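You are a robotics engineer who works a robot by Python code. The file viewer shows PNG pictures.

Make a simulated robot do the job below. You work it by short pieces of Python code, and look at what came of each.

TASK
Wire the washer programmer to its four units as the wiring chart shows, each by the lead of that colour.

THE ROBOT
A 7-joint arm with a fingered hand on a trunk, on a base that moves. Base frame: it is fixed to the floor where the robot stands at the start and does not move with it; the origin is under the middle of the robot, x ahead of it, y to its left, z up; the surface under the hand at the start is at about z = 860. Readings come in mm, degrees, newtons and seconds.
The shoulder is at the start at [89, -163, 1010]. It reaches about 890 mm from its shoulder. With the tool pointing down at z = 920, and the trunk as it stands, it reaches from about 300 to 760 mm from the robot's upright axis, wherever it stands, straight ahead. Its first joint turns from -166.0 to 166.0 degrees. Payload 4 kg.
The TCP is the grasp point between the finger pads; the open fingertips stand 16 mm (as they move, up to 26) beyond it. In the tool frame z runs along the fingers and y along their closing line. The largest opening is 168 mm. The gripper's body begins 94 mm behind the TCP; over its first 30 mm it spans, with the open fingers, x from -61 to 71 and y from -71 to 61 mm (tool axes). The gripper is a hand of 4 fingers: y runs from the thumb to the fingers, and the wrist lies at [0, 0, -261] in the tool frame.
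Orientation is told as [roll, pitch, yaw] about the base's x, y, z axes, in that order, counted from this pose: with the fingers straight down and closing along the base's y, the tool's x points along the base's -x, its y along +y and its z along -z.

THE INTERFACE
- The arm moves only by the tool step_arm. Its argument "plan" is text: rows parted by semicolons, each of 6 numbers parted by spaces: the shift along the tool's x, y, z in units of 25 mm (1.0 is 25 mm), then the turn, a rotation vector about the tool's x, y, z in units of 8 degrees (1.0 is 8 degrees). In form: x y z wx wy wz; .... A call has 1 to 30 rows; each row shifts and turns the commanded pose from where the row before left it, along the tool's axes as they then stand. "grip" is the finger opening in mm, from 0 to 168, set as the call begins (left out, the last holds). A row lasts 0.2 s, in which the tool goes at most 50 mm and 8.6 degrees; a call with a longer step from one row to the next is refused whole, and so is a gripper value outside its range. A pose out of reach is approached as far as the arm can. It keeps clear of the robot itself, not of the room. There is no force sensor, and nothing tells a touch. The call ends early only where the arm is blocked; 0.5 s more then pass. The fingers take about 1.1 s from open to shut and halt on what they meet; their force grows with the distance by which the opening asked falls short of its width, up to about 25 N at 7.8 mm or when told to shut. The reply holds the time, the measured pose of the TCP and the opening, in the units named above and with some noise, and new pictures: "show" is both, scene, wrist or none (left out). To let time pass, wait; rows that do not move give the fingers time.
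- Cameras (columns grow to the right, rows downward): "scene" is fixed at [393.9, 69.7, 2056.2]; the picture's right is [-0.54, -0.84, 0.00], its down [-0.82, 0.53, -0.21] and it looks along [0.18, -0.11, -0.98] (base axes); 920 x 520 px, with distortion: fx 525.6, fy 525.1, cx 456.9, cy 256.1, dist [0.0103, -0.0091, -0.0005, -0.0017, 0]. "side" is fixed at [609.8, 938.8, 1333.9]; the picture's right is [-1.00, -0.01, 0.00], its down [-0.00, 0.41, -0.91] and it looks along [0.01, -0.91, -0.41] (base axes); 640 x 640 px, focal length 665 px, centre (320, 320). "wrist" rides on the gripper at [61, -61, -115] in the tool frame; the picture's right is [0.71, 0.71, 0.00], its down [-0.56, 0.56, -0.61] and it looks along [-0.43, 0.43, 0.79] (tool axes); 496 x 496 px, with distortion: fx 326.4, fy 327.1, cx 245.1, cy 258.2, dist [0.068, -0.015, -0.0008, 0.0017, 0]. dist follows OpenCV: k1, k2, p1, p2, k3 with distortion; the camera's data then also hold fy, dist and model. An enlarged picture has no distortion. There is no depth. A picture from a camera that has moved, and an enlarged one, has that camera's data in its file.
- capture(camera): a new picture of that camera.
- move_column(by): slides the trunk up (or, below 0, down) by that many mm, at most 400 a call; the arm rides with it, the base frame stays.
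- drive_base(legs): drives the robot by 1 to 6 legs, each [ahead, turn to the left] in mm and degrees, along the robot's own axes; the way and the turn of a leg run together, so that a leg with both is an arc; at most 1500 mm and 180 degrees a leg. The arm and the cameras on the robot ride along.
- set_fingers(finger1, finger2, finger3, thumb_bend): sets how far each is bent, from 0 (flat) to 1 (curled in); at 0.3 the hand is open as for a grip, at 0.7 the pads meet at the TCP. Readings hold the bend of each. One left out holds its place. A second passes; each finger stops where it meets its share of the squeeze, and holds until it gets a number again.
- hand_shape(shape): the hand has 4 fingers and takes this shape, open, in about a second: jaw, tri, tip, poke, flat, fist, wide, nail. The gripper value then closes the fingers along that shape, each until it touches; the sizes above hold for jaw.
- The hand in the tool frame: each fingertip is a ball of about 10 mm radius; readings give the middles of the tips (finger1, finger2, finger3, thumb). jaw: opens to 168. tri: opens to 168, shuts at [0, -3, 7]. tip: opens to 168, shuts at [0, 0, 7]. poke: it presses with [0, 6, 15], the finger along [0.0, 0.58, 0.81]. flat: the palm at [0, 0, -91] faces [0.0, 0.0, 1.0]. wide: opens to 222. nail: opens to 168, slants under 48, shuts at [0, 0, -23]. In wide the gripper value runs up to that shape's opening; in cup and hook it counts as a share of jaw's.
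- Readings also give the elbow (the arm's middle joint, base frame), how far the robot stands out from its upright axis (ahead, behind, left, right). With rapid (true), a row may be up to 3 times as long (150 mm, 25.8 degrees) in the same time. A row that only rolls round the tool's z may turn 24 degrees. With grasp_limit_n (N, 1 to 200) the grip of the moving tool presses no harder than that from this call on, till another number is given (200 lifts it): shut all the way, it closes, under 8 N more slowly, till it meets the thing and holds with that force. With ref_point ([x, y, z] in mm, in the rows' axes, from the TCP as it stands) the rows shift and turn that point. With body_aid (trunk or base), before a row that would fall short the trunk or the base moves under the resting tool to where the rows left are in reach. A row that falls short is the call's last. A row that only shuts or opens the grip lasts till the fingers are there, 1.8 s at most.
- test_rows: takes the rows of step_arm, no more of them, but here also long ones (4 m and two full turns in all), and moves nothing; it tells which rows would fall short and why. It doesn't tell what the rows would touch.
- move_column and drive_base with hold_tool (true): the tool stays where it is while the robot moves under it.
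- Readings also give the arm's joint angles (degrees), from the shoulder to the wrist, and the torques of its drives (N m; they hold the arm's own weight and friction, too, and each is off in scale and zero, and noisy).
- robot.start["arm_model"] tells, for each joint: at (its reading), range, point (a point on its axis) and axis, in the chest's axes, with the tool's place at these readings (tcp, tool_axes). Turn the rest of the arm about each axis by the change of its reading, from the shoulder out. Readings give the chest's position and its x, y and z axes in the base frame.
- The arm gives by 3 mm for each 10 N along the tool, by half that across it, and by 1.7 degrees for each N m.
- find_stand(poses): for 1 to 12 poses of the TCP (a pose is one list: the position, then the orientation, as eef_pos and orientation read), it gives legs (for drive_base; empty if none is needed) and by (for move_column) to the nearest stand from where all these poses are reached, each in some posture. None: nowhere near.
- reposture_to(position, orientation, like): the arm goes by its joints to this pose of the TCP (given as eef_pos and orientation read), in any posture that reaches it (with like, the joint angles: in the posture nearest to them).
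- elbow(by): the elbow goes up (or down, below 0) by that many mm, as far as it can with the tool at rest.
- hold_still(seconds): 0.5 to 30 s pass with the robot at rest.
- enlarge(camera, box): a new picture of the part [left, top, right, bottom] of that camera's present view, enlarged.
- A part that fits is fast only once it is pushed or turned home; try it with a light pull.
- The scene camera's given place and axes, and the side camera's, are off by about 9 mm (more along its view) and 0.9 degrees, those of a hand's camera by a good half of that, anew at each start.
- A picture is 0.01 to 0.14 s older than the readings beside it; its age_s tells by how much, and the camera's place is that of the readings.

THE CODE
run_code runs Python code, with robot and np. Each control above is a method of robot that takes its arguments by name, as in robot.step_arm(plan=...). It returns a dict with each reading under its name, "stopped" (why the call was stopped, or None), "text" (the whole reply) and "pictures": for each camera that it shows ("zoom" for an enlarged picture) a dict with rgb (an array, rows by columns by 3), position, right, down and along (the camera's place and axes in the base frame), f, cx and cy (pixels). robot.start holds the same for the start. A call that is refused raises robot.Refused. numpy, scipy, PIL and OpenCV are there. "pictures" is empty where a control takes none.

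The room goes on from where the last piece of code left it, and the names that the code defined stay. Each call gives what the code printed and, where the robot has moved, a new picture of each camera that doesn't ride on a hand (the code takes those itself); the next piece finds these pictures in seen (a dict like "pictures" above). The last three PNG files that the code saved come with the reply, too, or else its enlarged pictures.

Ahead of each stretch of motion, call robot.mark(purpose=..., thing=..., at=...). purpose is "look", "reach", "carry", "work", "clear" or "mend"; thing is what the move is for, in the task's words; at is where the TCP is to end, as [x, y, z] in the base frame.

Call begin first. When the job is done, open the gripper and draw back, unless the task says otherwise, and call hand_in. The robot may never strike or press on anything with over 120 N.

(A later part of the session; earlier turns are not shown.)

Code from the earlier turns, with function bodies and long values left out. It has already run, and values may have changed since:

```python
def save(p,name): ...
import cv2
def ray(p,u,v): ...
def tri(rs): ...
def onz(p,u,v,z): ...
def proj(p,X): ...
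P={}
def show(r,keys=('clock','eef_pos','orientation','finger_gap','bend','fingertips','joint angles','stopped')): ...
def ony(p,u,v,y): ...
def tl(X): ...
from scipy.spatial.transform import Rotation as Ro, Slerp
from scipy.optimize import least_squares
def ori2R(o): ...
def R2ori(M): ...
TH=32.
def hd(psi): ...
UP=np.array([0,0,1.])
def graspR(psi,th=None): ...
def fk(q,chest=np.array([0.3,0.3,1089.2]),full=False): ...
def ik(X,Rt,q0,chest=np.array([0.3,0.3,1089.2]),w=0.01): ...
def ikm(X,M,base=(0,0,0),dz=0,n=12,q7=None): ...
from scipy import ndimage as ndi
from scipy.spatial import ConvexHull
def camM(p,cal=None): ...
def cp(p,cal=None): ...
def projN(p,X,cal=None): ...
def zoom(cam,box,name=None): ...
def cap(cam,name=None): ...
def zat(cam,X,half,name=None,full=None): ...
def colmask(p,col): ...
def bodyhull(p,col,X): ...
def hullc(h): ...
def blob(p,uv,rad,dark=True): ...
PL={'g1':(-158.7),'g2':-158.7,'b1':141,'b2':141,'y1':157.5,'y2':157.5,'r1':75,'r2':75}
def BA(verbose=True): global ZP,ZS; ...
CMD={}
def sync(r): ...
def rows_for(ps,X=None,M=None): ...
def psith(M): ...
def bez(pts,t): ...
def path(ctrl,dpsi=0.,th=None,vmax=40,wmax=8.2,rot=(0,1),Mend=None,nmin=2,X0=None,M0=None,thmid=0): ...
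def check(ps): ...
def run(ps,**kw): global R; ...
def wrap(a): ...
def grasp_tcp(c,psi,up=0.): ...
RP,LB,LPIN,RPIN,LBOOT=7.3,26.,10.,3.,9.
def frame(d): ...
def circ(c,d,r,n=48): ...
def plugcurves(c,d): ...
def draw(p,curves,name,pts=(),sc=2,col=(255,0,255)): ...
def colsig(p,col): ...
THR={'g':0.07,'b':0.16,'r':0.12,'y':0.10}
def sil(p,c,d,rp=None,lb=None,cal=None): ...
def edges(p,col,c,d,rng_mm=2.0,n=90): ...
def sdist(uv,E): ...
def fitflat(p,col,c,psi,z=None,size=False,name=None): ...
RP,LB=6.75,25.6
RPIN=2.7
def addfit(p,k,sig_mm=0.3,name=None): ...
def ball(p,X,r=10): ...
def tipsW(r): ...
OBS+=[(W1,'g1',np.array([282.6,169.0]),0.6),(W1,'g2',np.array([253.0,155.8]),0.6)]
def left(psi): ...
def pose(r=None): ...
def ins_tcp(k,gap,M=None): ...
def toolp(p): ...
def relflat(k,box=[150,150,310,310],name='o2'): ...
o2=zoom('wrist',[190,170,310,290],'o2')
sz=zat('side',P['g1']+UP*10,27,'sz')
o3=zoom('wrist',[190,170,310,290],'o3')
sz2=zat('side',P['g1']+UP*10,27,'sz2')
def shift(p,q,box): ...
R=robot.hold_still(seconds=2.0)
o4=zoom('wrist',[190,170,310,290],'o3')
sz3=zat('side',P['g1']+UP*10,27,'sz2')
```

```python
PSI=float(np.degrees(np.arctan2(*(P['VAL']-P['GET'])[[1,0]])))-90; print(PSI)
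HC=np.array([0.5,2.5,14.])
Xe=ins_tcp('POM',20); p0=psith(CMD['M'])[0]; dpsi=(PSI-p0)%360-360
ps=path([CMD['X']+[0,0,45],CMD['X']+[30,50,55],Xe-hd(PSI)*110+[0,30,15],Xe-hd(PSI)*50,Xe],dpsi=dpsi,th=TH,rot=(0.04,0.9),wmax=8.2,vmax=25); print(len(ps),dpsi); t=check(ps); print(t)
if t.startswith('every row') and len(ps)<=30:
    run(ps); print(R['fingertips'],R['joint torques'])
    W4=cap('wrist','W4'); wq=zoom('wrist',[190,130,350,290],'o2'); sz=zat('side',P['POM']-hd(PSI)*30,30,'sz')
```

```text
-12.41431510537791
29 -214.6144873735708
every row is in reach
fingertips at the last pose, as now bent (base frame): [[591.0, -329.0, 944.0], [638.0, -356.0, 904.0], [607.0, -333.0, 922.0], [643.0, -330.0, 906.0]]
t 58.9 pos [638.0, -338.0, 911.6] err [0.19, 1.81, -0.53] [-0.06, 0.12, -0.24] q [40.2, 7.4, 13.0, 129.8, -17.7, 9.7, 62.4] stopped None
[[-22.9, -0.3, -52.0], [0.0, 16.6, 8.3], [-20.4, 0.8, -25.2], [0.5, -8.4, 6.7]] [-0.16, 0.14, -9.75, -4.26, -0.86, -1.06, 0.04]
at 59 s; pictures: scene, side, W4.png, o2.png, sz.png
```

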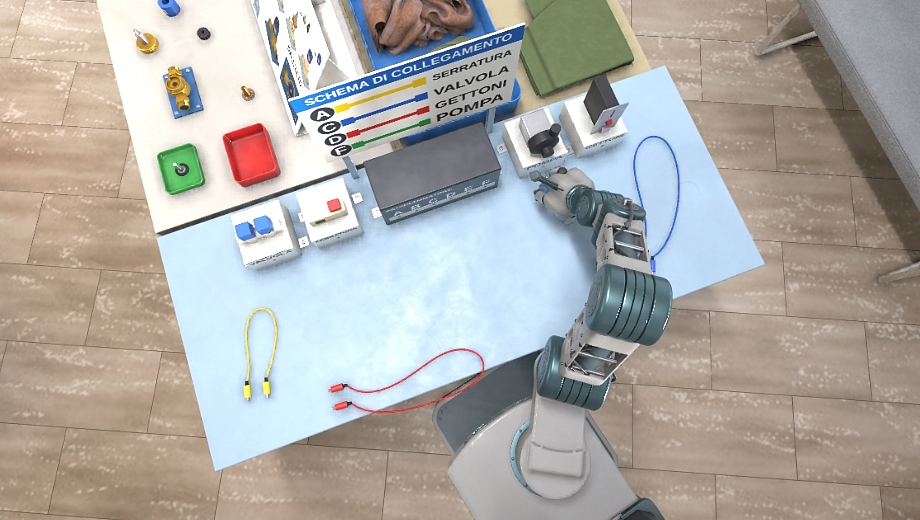

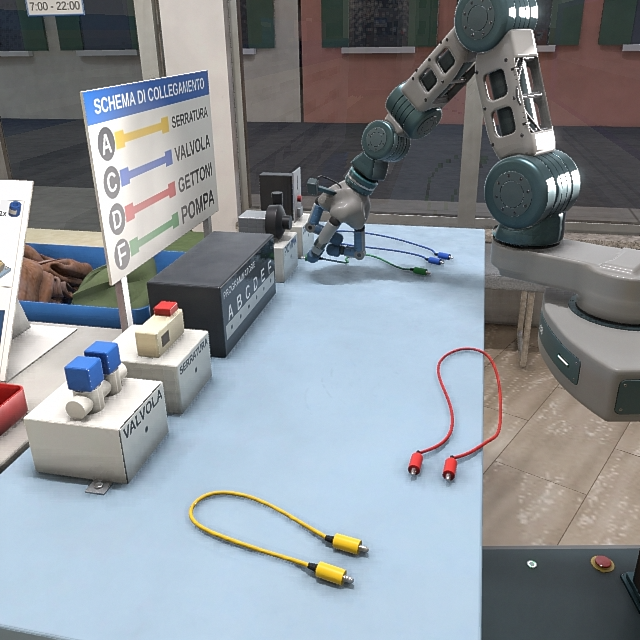

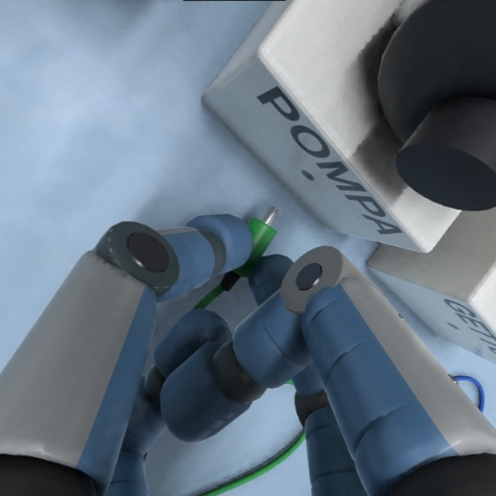

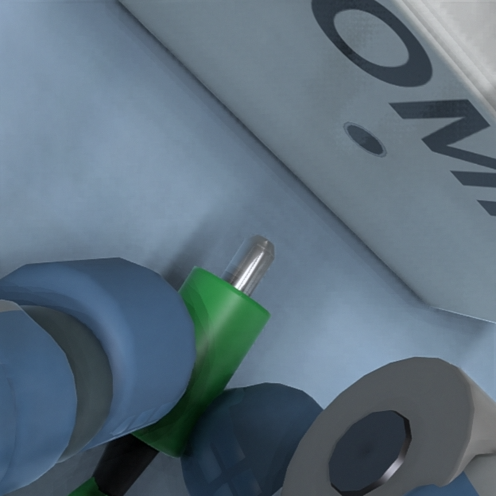

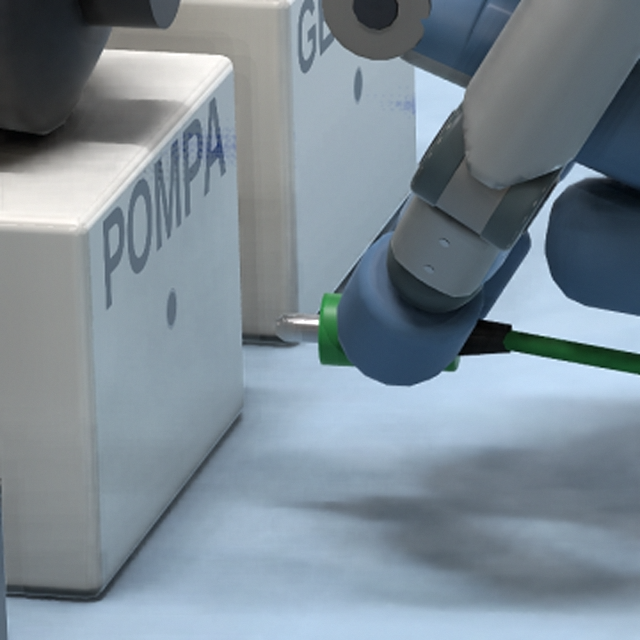

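```python
RB1,RB2,LBOOT=4.0,2.6,10.0
def dirv(psi,pit): return hd(psi)*np.cos(np.radians(pit))+UP*np.sin(np.radians(pit))
def partpts(part,c,d,rp=None):
    rp=rp or RP
    if part=='body':
        e=0.5; return np.vstack([circ(c+d*s*LB/2,d,rp-e,72) for s in(1,-1)]+[circ(c+d*s*(LB/2-e),d,rp,72) for s in(1,-1)])
    if part=='boot': return np.vstack([circ(c-d*LB/2,d,RB1),circ(c-d*(LB/2+LBOOT),d,RB2)])
    if part=='pin':
        f=c+d*LB/2; return np.vstack([circ(f,d,RPIN)]+[circ(f+d*(LPIN-RPIN+RPIN*np.sin(t)),d,RPIN*np.cos(t)+1e-3) for t in np.linspace(0,np.pi/2,6)])
def plugcurves(c,d):
    f=c+d*LB/2
    return [circ(f,d,RP),circ(c-d*LB/2,d,RP),circ(f+d*(LPIN-RPIN),d,RPIN),circ(c-d*(LB/2+LBOOT),d,RB2),np.array([c-d*(LB/2+LBOOT),f+d*LPIN])]
def fingerish(rgb):
    r,g,b=rgb.T; return ((b-r)/(r+g+b+20)>0.135)&(r+g+b<430)
def pedges(p,part,col,c,d,rng_mm,n=110):
    uv=projN(p,partpts(part,c,d)); h=uv[ConvexHull(uv).vertices]; h=np.vstack([h,h[:1]]); L=np.r_[0,np.cumsum(np.linalg.norm(np.diff(h,axis=0),axis=1))]
    M,o=camM(p); sc=p['f']/((c-o)@M[:,2]); cen=h[:-1].mean(0); out=[]
    key='_S'+part+col
    if key not in p:
        p[key]=colsig(p,col) if part=='body' else -ndi.gaussian_filter(p['rgb'].astype(float).max(2),0.7)/255
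    S=p[key]; ub=projN(p,partpts('body',c,d))
    for s in np.linspace(0,L[-1],n if part=='body' else 40,endpoint=False):
        i=np.searchsorted(L,s,side='right')-1; t=(h[i+1]-h[i])/(L[i+1]-L[i]); q=h[i]+t*(s-L[i]); nr=np.array([t[1],-t[0]]); nr*=np.sign(nr@(q-cen))
        w=max(2.5,rng_mm*sc); ss=np.arange(-w-2,w+2.01,0.25); xy=q+np.outer(ss,nr)
        if xy.min()<0 or xy[:,0].max()>S.shape[1]-1 or xy[:,1].max()>S.shape[0]-1: continue
        v=ndi.map_coordinates(S,xy[:,::-1].T,order=1); vi=v[:8].mean(); vo=v[-8:].mean()
        if part=='body':
            if vi<THR[col] or vi-vo<0.06 or vo>THR[col]: continue
        else:
            if vi<-0.24 or vi-vo<0.10: continue
        k=np.where(v>(vi+vo)/2)[0].max()
        if k>=len(v)-1: continue
        out.append(q+nr*ss[k])
    return np.array(out).reshape(-1,2),sc
def fitheld(views,col,c0,psi0,pit0=0.,rngs=(3,2,1.2,0.8),extra=(),draw_names=None,sock=None):
    x=np.r_[c0,psi0,pit0,RP]; x0=x.copy()
    for rg in rngs:
        EE=[(p,part)+pedges(p,part,col,x[:3],dirv(x[3],x[4]),rg if part=='body' else min(rg,1.5)) for p in views for part in('body','boot')]
        EE+=[(p,part,np.array(E,float),p['f']/np.linalg.norm(x[:3]-camM(p)[1])/2) for p,part,E in extra]
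        def f(x):
            d=dirv(x[3],x[4])
            return np.concatenate([sdist(projN(p,partpts(part,x[:3],d,x[5])),E)/sc*(0.7 if part=='boot' else 1) for p,part,E,sc in EE if len(E)]+[(x-x0)*[.02,.02,.02,.005,.005,1.]])
        s=least_squares(f,x,loss='cauchy',f_scale=0.3*rg/1.2,x_scale=[1,1,1,3,3,.2]); x=s.x
    print('edges',[(p['cam'],part,len(E)) for p,part,E,sc in EE],'med res',np.median(np.abs(s.fun)).round(3),'rp',x[5].round(2))
    c,d=x[:3],dirv(x[3],x[4])
    if draw_names:
        for p,nm in zip(views,draw_names):
            q=dict(p); im=np.ascontiguousarray(p['rgb']).copy()
            for pp,part,E,sc in EE:
                if pp is p:
                    for u,v in E: im[int(round(v)),int(round(u))]=(255,255,255)
            q['rgb']=im; draw(q,plugcurves(c,d)+([circ(sock,hd(PSI),3.2)] if sock is not None else []),nm,pts=[] if sock is None else [sock])
    return c,x[3],x[4]
def sockfix(views,k,guess=None):
    uvs=[]
    for i,p in enumerate(views):
        M,o=camM(p); sc=p['f']/((P[k]-o)@M[:,2]); g=projN(p,P[k])[0] if guess is None or guess[i] is None else guess[i]
        uvs.append(blob(p,g,5.2*sc))
    S,e=tri([ray(cp(p),*uv) for p,uv in zip(views,uvs)]); out=[]
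    for p,uv in zip(views,uvs):
        q={a:b for a,b in p.items()}; dd=uv-projN(p,S)[0]; q['cx']=p['cx']+dd[0]; q['cy']=p['cy']+dd[1]; out.append(q)
    print('socket',k,S,'miss',np.round(e,2),'vs P',S-P[k],[u.round(1) for u in uvs]); return S,out,uvs
def report(c,psi,pit,S):
    tip=c+dirv(psi,pit)*(LB/2+LPIN); e=tip-S
    print('tip rel socket: along %.2f left %.2f up %.2f | yaw %.1f pitch %.1f'%(e@hd(PSI),e@left(PSI),e[2],wrap(psi-PSI),pit)); return tip,e
def views(k,back=15):
    w=zoom('wrist',[205,150,345,290]); s=zat('side',P[k]-hd(PSI)*(back+12),28); return [w,s]
V=views('POM'); S,VV,uvs=sockfix(V,'POM'); X,M=toolp(V[0])
c,ps_,pit=fitheld(VV,'g',X+M@HC,PSI,draw_names=['o1','o2'],sock=S); tip,e=report(c,ps_,pit,S); print('in tool',M.T@(c-X))
```

```text
socket POM [ 687.41 -355.49  899.77] miss [0.56 0.56] vs P [ 0.67 -2.35 -0.76] [array([363.7,  89.5]), array([172. , 307.6])]
edges [('wrist', 'body', 72), ('wrist', 'boot', 25), ('side', 'body', 29), ('side', 'boot', 3)] med res 0.073 rp 6.67
tip rel socket: along -20.72 left 2.82 up -1.01 | yaw 4.7 pitch 1.4
in tool [-0.06  3.12 17.5 ]
at 59 s; pictures: o1.png, o2.png
```

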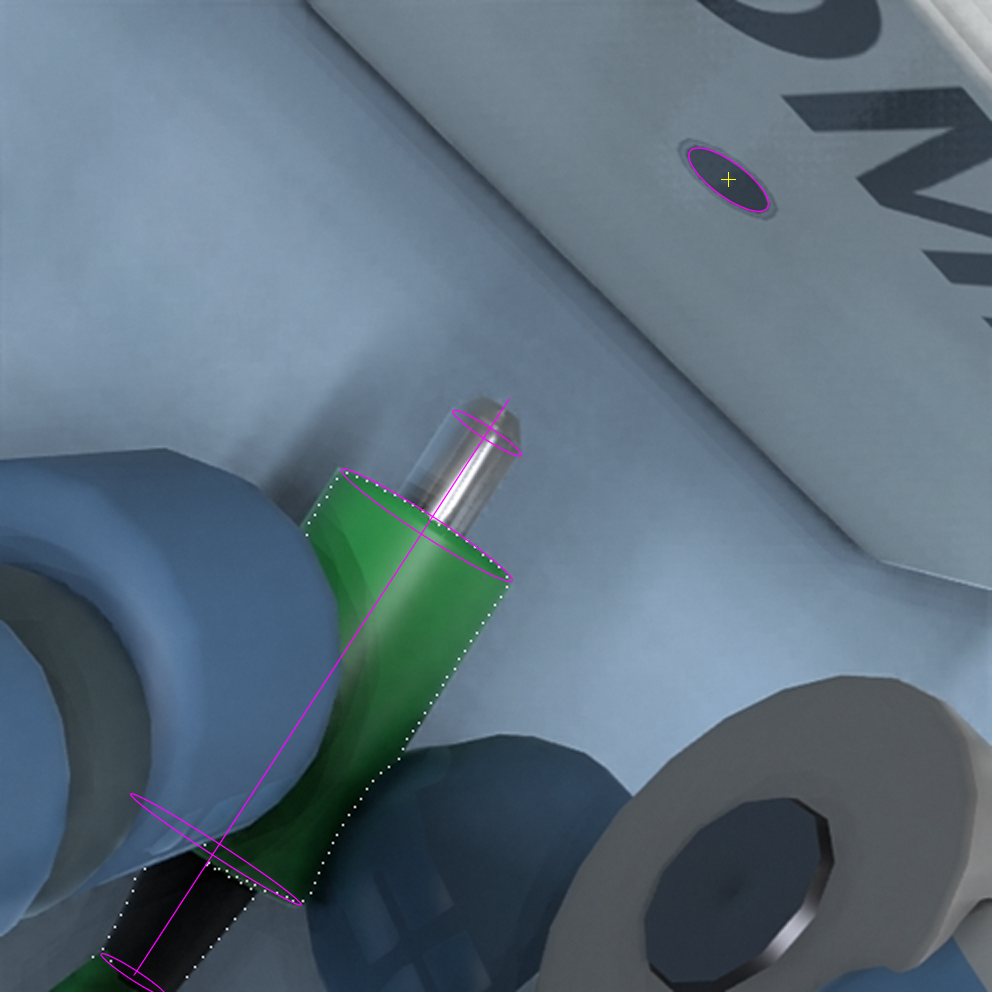

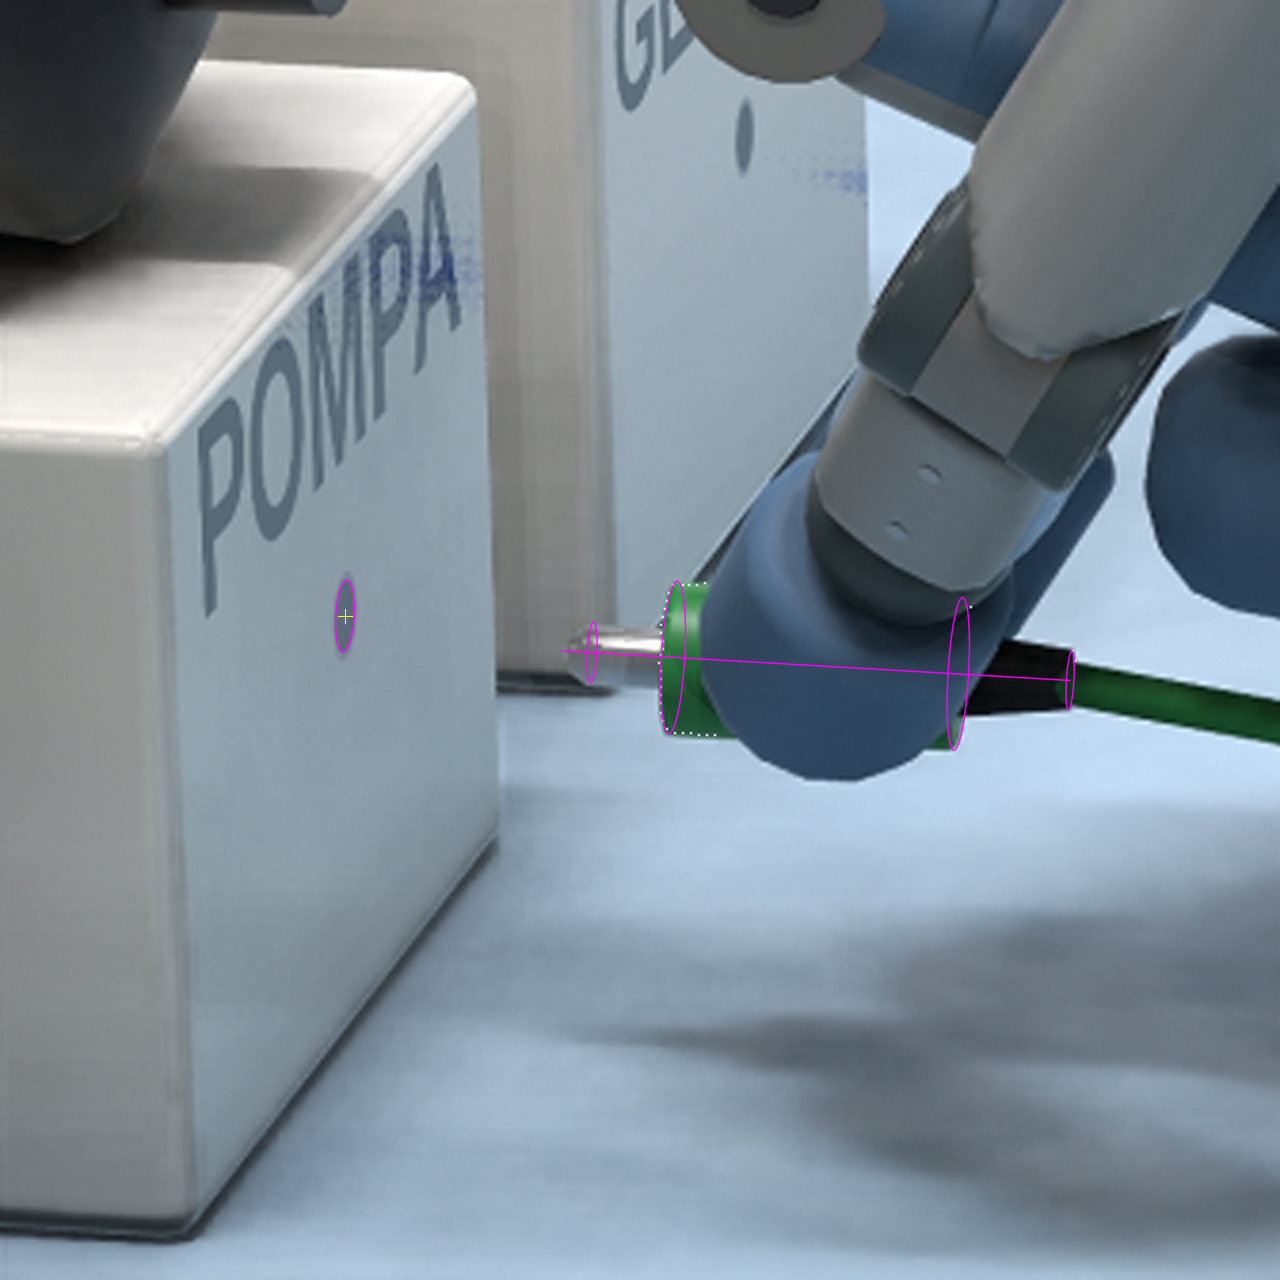

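```python
def servo(c,ps_,pit,S,gap,Xp,Mp,dl=0.,du=0.,gain_rot=1.0,nrows=None):
    d=dirv(ps_,pit); n=hd(PSI); tip=c+d*(LB/2+LPIN)
    Rc=Ro.from_rotvec(UP*np.radians(-wrap(ps_-PSI)*gain_rot))
    Rc=(Ro.from_rotvec(left(PSI)*np.radians(pit*gain_rot))*Rc).as_matrix()
    tgt=S-n*gap+left(PSI)*dl+UP*du
    Xn=tgt+Rc@(Xp-tip); dX=Xn-Xp
    Xc,Mc=CMD['X']+dX,Rc@CMD['M']
    ang=np.degrees(Ro.from_matrix(Rc).magnitude()); nr=nrows or max(1,int(np.ceil(max(np.linalg.norm(dX)/8,ang/4))))
    sl=Slerp([0,1],Ro.from_matrix([CMD['M'],Mc])); out=[]
    for i in range(1,nr+1):
        t=i/nr; al=(dX@n)*n; tl_=min(1,t*1.5)
        out.append((CMD['X']+al*t+(dX-al)*tl_,sl(tl_).as_matrix()))
    return out
run(servo(c,ps_,pit,S,4,X,M,du=0.2)); print(R['fingertips'],R['joint torques'])
HC=M.T@(c-X); HD=M.T@dirv(ps_,pit)
def measure(k,col,back=5,names=('o1','o2'),guess=None,rngs=(3,2,1.2,0.8)):
    global V,S,VV,X,M,c,ps_,pit,HC,HD,uvs
    V=views(k,back); S,VV,uvs=sockfix(V,k,guess); X,M=toolp(V[0]); d=M@HD
    c,ps_,pit=fitheld(VV,col,X+M@HC,np.degrees(np.arctan2(d[1],d[0])),np.degrees(np.arcsin(d[2])),draw_names=names,sock=S,rngs=rngs); tip,e=report(c,ps_,pit,S)
    HC=M.T@(c-X); HD=M.T@dirv(ps_,pit); print('in tool',HC,HD); return e
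OBS.append((V[0],'POM',uvs[0],3.0)); P['POM']=S.copy()
e=measure('POM','g')
```

```text
t 60.0 pos [654.7, -342.1, 912.9] err [0.04, 1.64, -1.21] [-0.13, 0.05, -0.14] q [36.6, 7.8, 14.5, 126.0, -13.6, 11.5, 68.9] stopped None
[[-22.9, -0.3, -52.0], [0.0, 16.6, 8.3], [-20.4, 0.8, -25.2], [0.5, -8.4, 6.7]] [-0.33, 0.26, -10.17, -4.43, -0.54, -1.08, 0.09]
socket POM [ 687.65 -354.24  900.05] miss [0.92 0.92] vs P [0.24 1.25 0.28] [array([272.3, 176.5]), array([229.5, 319.2])]
edges [('wrist', 'body', 72), ('wrist', 'boot', 19), ('side', 'body', 31), ('side', 'boot', 28)] med res 0.06 rp 6.67
tip rel socket: along -3.72 left 0.54 up 0.01 | yaw 0.3 pitch 0.4
in tool [-0.08  3.06 16.81] [ 0.86 -0.09  0.5 ]
at 60 s; pictures: scene, side, o1.png, o2.png
```

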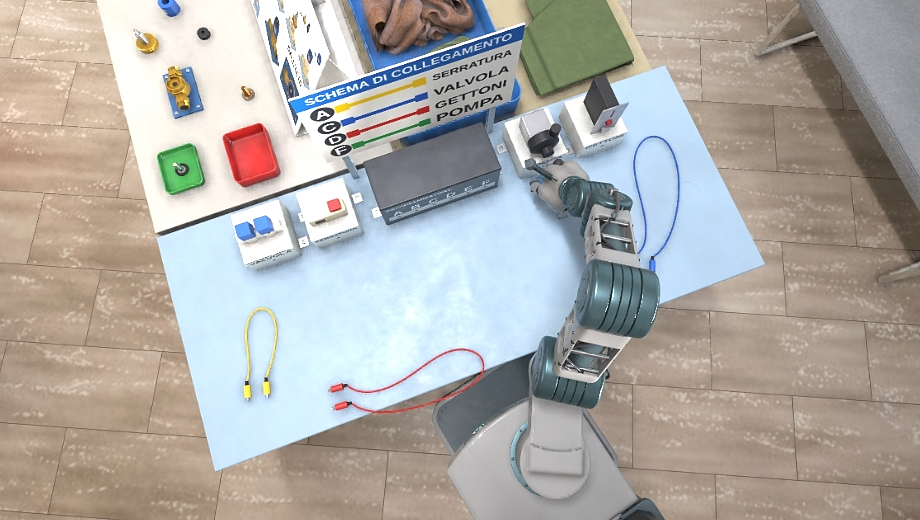

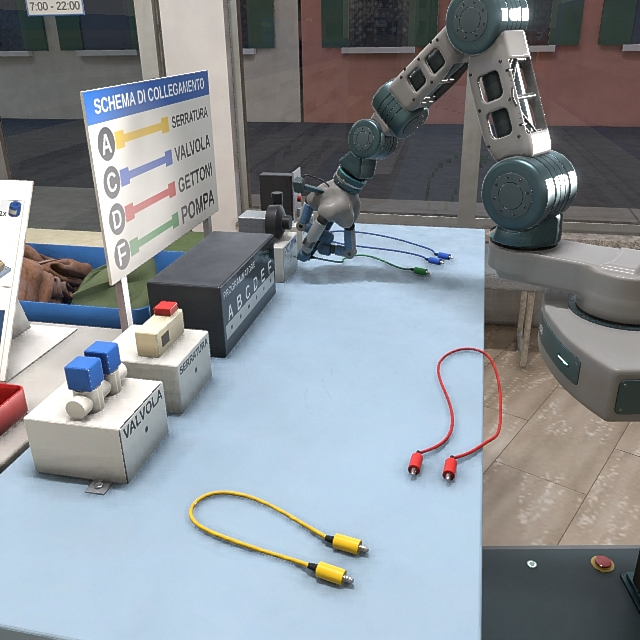

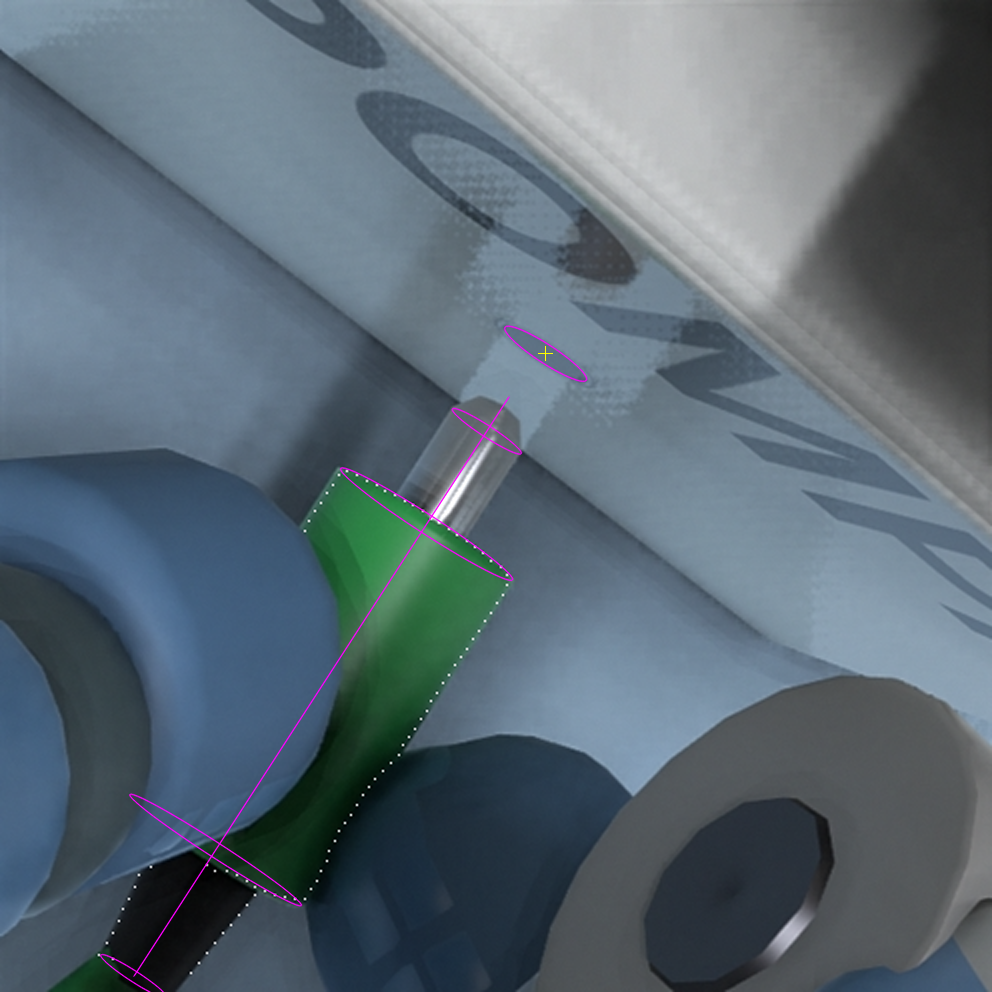

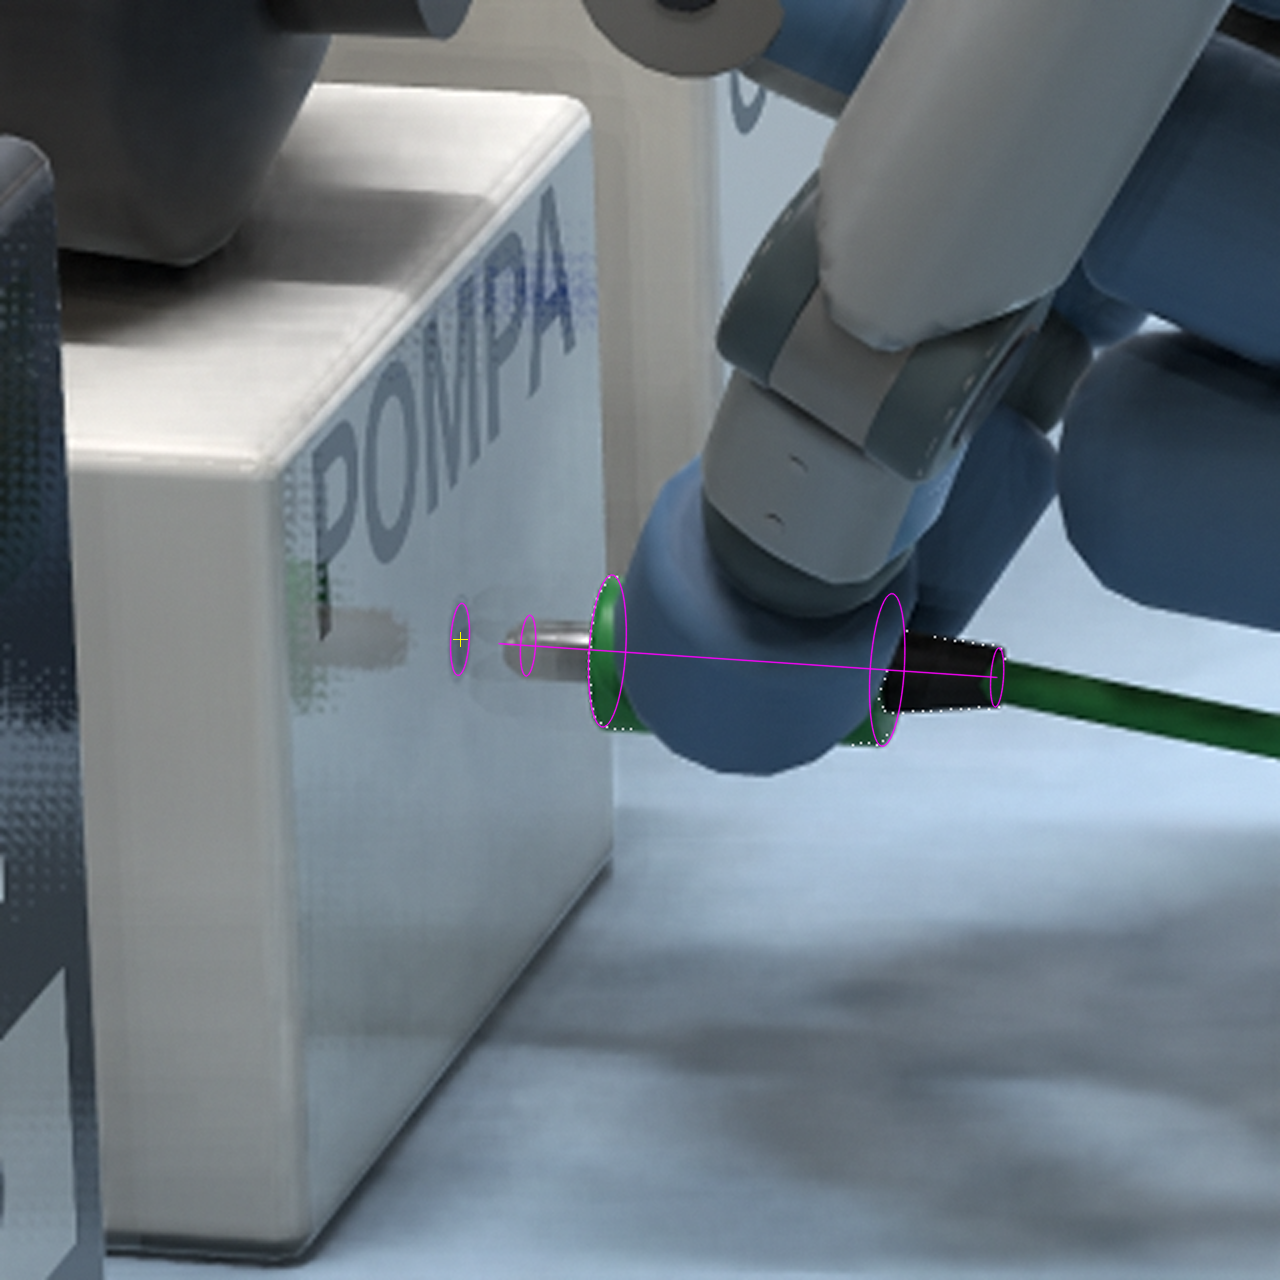

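```python
n=hd(PSI); t0=np.array(R['joint torques'])
robot.mark(purpose='work',thing='green lead, first plug into POMPA',at=[float(v) for v in CMD['X']+n*14])
X1=CMD['X']-left(PSI)*0.5+UP*0.3
run([(X1+n*2,CMD['M']),(X1+n*5.5,CMD['M']),(X1+n*9,CMD['M'])]); print(R['fingertips'],np.array(R['joint torques'])-t0)
def measure2(k,col,names=('o1','o2'),rngs=(2,1.2,0.8)):
    # socket hidden: keep the side camera's fix from the last measure, and follow the wrist by the side view only
    global V,X,M,c,ps_,pit,HC,HD
    V=views(k,5); X,M=toolp(V[0]); d=M@HD; W=[]
    for p,q in zip(V,VV):
        W.append(dict(p))
    uv=uvs[1] if V[1]['cx']==SREF['cx'] and V[1]['cy']==SREF['cy'] else None
    dd=np.array([VV[1]['cx']-SREF['cx'],VV[1]['cy']-SREF['cy']]); W[1]['cx']+=dd[0]; W[1]['cy']+=dd[1]
    c,ps_,pit=fitheld(W,col,X+M@HC,np.degrees(np.arctan2(d[1],d[0])),np.degrees(np.arcsin(d[2])),draw_names=names,sock=S,rngs=rngs); tip,e=report(c,ps_,pit,S)
    print('in tool',M.T@(c-X),M.T@dirv(ps_,pit)); return e
SREF=V[1]; WREF=V[0]
e=measure2('POM','g',rngs=(3,2,1.2,0.8)); print('plug shift in wrist px',shift(WREF,V[0],(165,240,262,330)))
```

```text
t 60.9 pos [661.4, -343.8, 914.5] err [-1.94, 2.36, 0.09] [-0.13, 0.05, -0.14] q [36.2, 7.6, 15.7, 124.0, -13.4, 12.1, 69.4] stopped None
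[[-22.9, -0.3, -52.0], [-0.6, 10.6, 7.5], [-20.4, 0.8, -25.2], [0.1, -6.9, 6.0]] [-0.05 -0.17 -0.08 -0.06  0.02 -0.02  0.01]
edges [('wrist', 'body', 0), ('wrist', 'boot', 0), ('side', 'body', 0), ('side', 'boot', 0)] med res 0.0 rp 6.75
tip rel socket: along 3.92 left -1.07 up 1.87 | yaw 0.2 pitch 0.5
in tool [-0.08  3.06 16.81] [ 0.86 -0.09  0.5 ]
plug shift in wrist px [21.26 10.8 ]
at 61 s; pictures: scene, side, o1.png, o2.png
```

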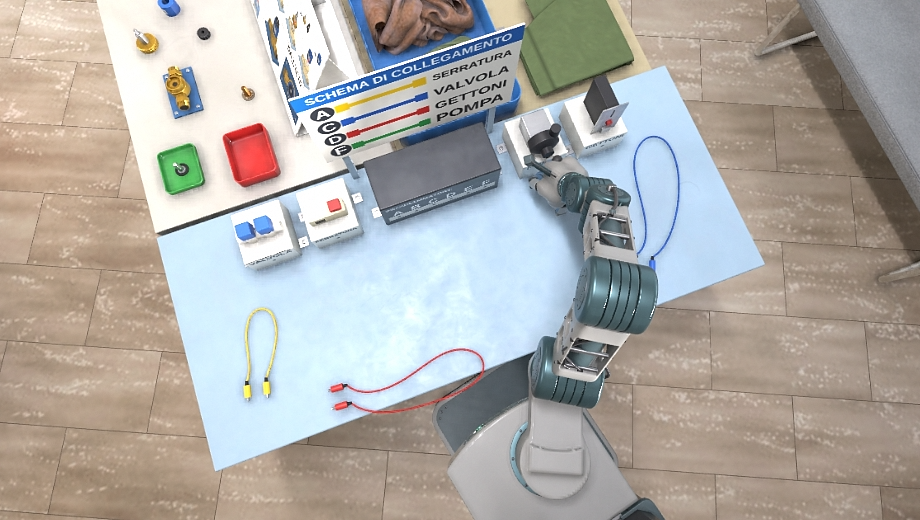

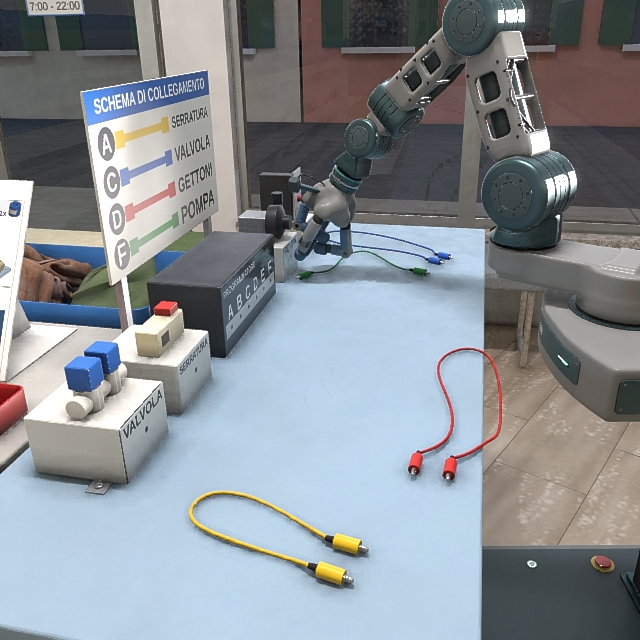

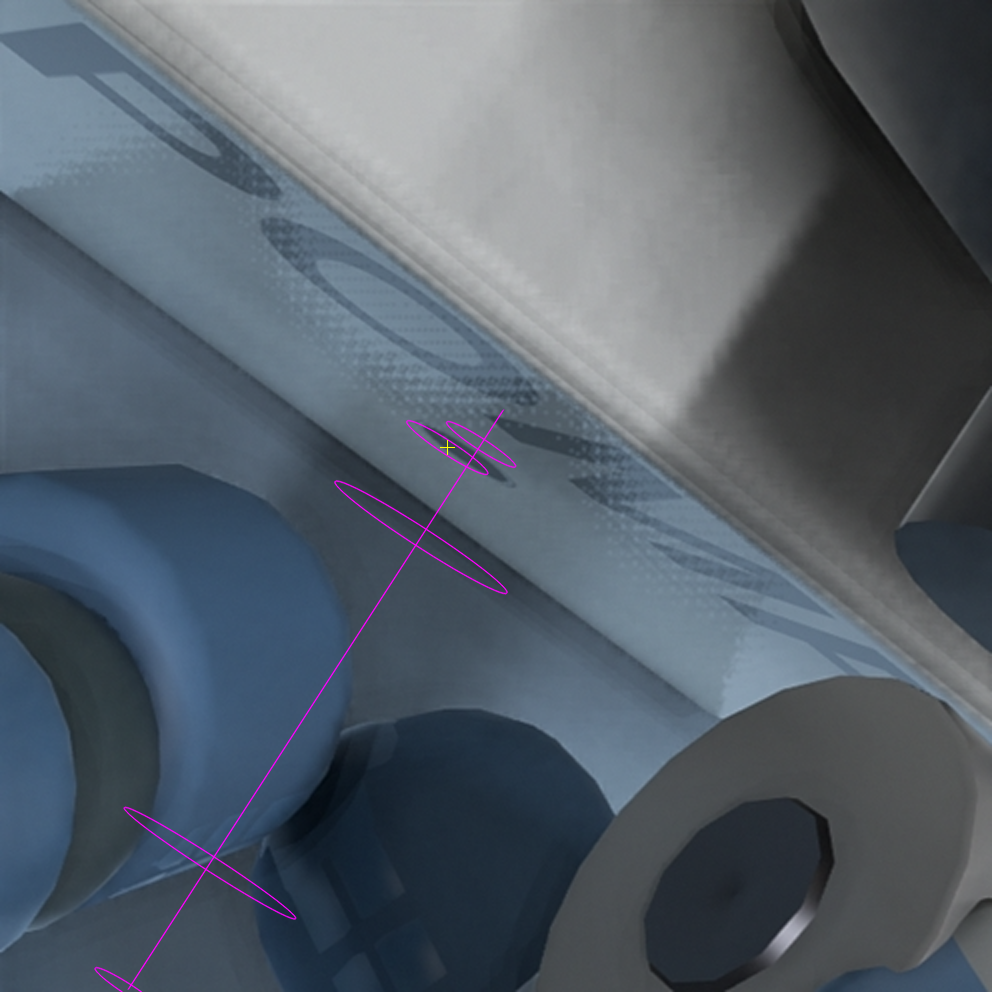

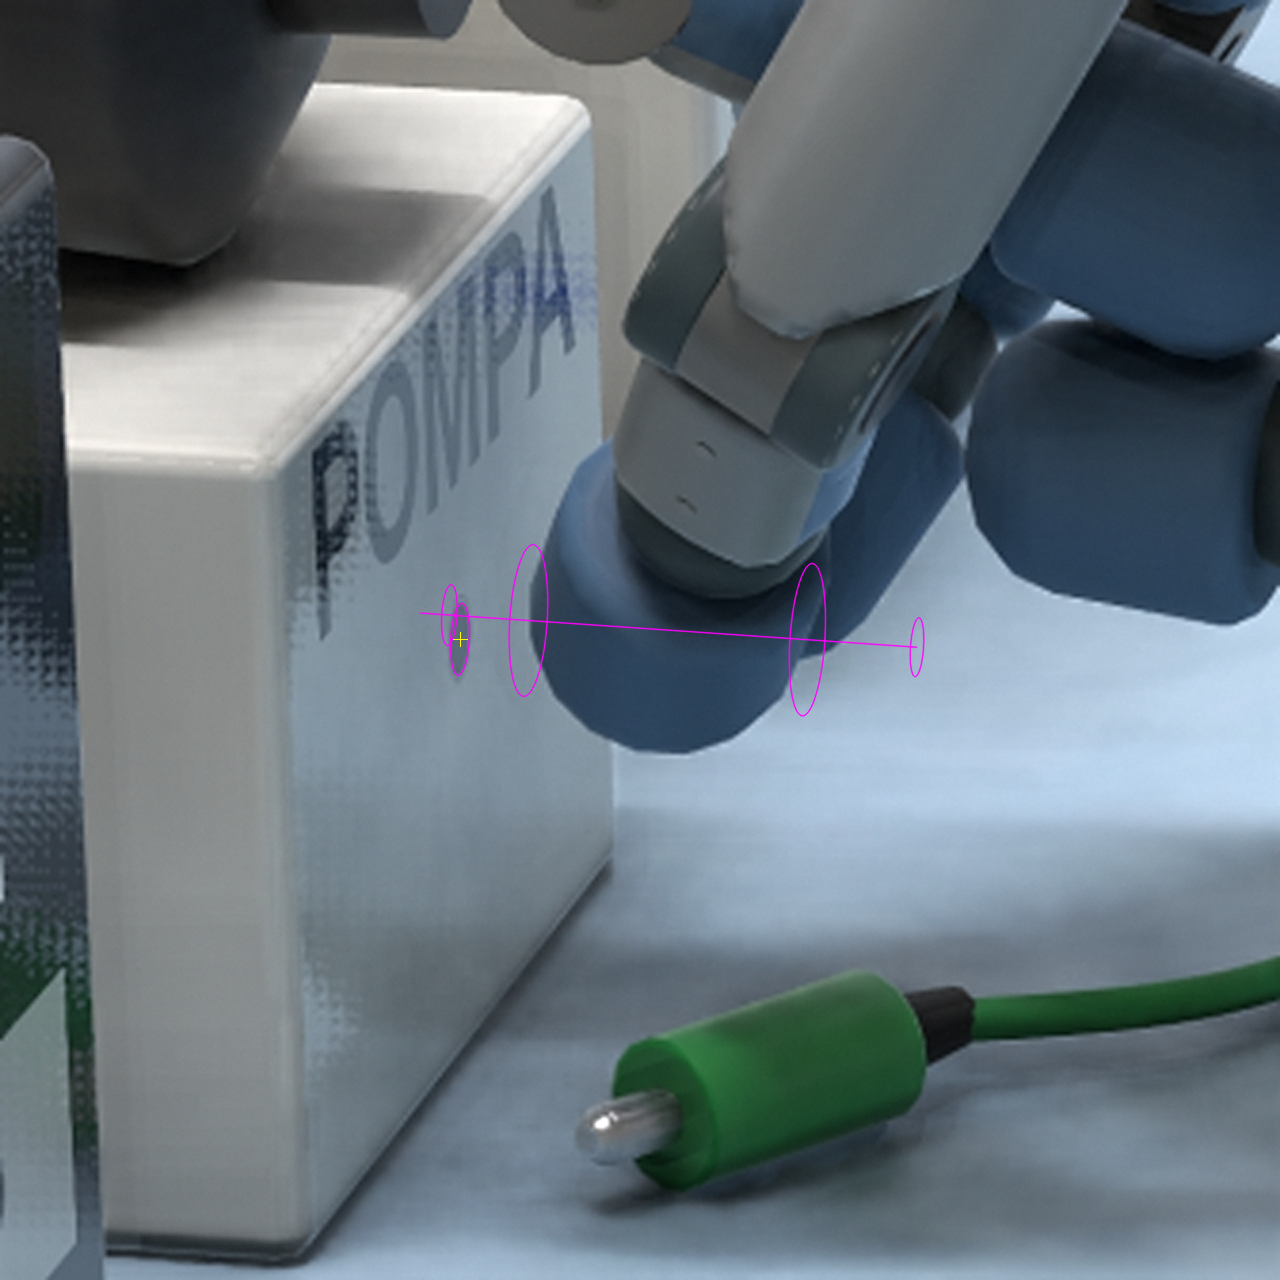

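```python
p=V[1]; g=onz(cp(p),385,540,ZP); print(g)
tipw=onz(cp(p),290,567,ZP); bk=onz(cp(p),485,507,ZP); psi0=np.degrees(np.arctan2(*(tipw-bk)[[1,0]])); print(tipw,bk,psi0)
sz=zat('side',g,28); a=fitflat(sz,'g',g,psi0,name='o1'); print(a)
P['g1']=a[0]; PL['g1']=a[1]
print('rel POM: along',(a[0]-P['POM'])@hd(PSI),'left',(a[0]-P['POM'])@left(PSI))
sz=zoom('side',[290,215,460,385],'o2')
cs=zat('scene',[720,-110,974],75,'o3')
```

```text
[ 658.76 -323.99  868.95]
[ 674.98 -310.76  868.95] [ 641.4  -340.57  868.95] 41.59665615186087
(array([ 658.87, -324.39,  868.95]), np.float64(44.12101471806089), array([ 6.75, 25.6 ]), 82, 0.15839654536787368)
rel POM: along -34.56144109308629 left 24.238778755613662
at 61 s; pictures: o1.png, o2.png, o3.png
```

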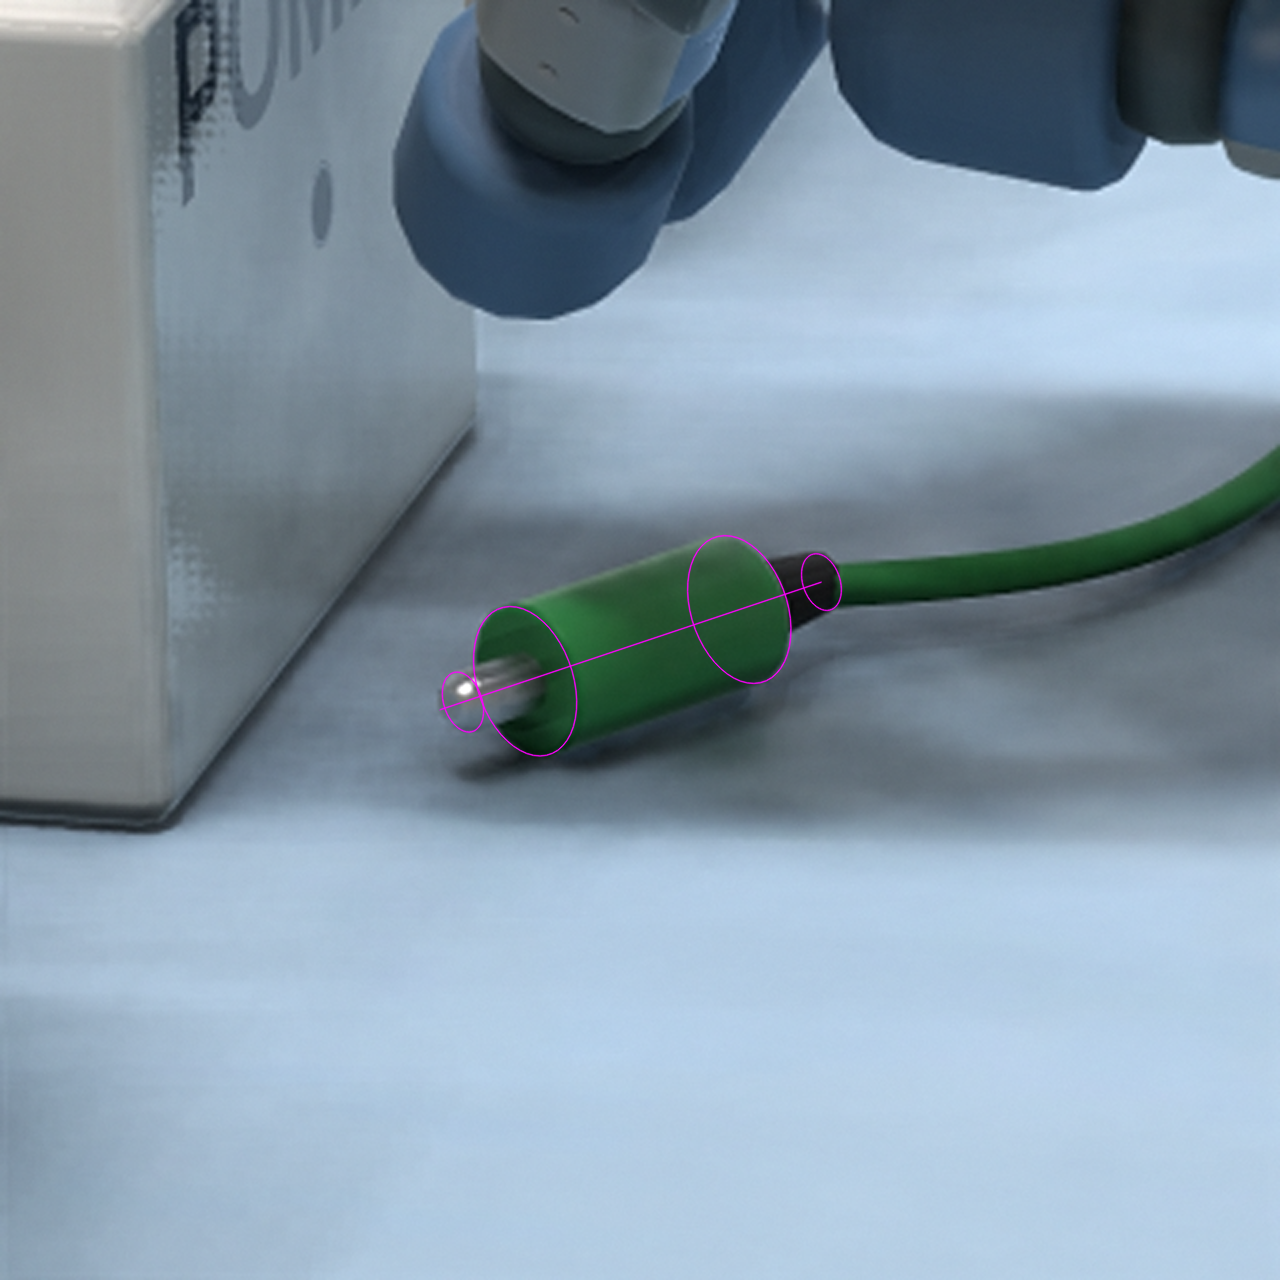

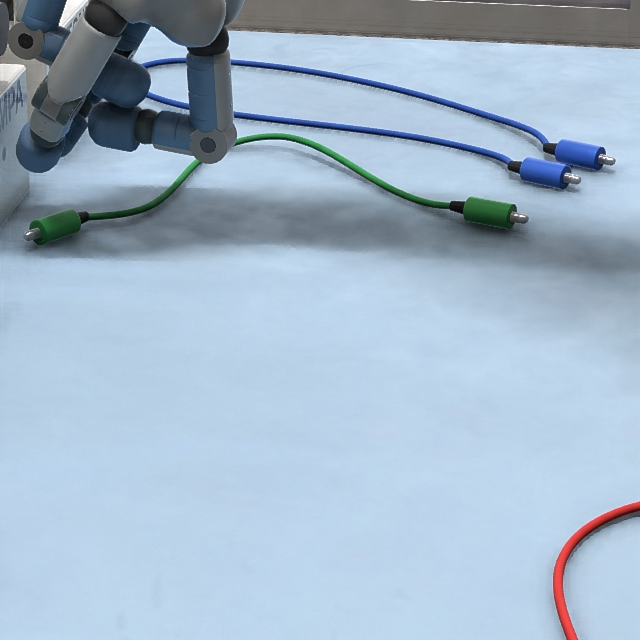

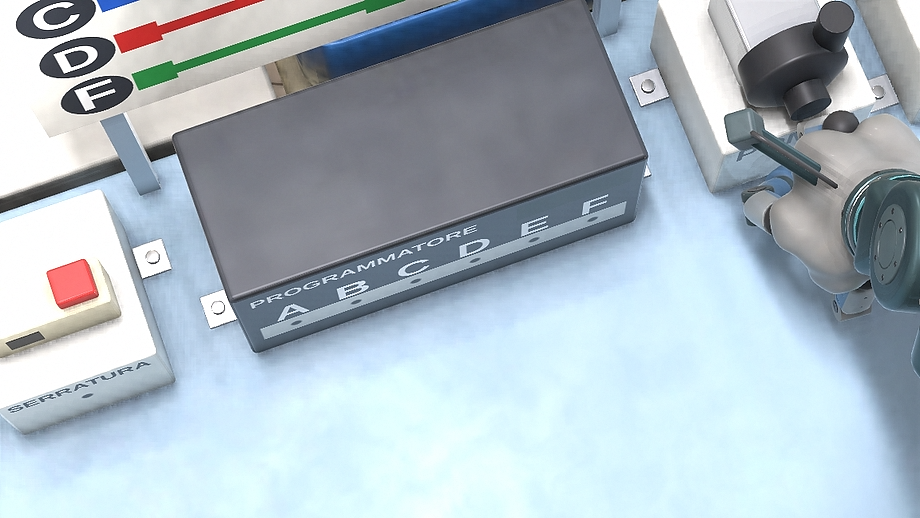

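```python
ZT=7.0; BACK=4.5; LIFT=4.0
psi=PL['g1']-1; Xg=grasp_tcp(P['g1'],psi)
robot.mark(purpose='mend',thing='green lead, first plug (pick it up again)',at=[float(v) for v in Xg])
Xh=Xg-hd(psi)*22+UP*24-hd(PSI)*5
ps=path([CMD['X']-hd(PSI)*45+UP*5,Xh-hd(PSI)*15,Xh],dpsi=wrap(psi-psith(CMD['M'])[0]),th=TH,rot=(0.1,1),vmax=20); print(len(ps),check(ps))
run(ps,grasp_limit_n=14)
R=robot.set_fingers(finger2=0.655,thumb_bend=0.655); print(R['fingertips'],R['joint torques']); TQ0=np.array(R['joint torques'])
W5=cap('wrist','W5')
a,d=relflat('g1',[170,90,330,250])
```

```text
9 every row is in reach
fingertips at the last pose, as now bent (base frame): [[597.0, -376.0, 935.0], [641.0, -349.0, 897.0], [608.0, -365.0, 913.0], [627.0, -335.0, 898.0]]
t 63.3 pos [629.7, -344.6, 902.8] err [-2.23, -0.64, -0.09] [0.19, 0.17, 0.14] q [54.1, 1.7, 37.1, 95.7, -45.4, 42.9, 24.0] stopped None
[[-22.9, -0.3, -52.0], [-0.3, 17.5, 7.3], [-20.4, 0.8, -25.2], [0.0, -20.2, 7.9]] [-0.12, 0.27, -13.2, -4.23, -1.49, -0.32, 0.09]
g1 [ 660.58 -329.33  868.95] 44.3 (90, 0.12955809670139012) pinch rel: along -29.3 left 9.7 up 28.5 psi tool 43.2 tcp [ 630.13 -345.38  903.44]
at 64 s; pictures: scene, side, W5.png, o2.png
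```

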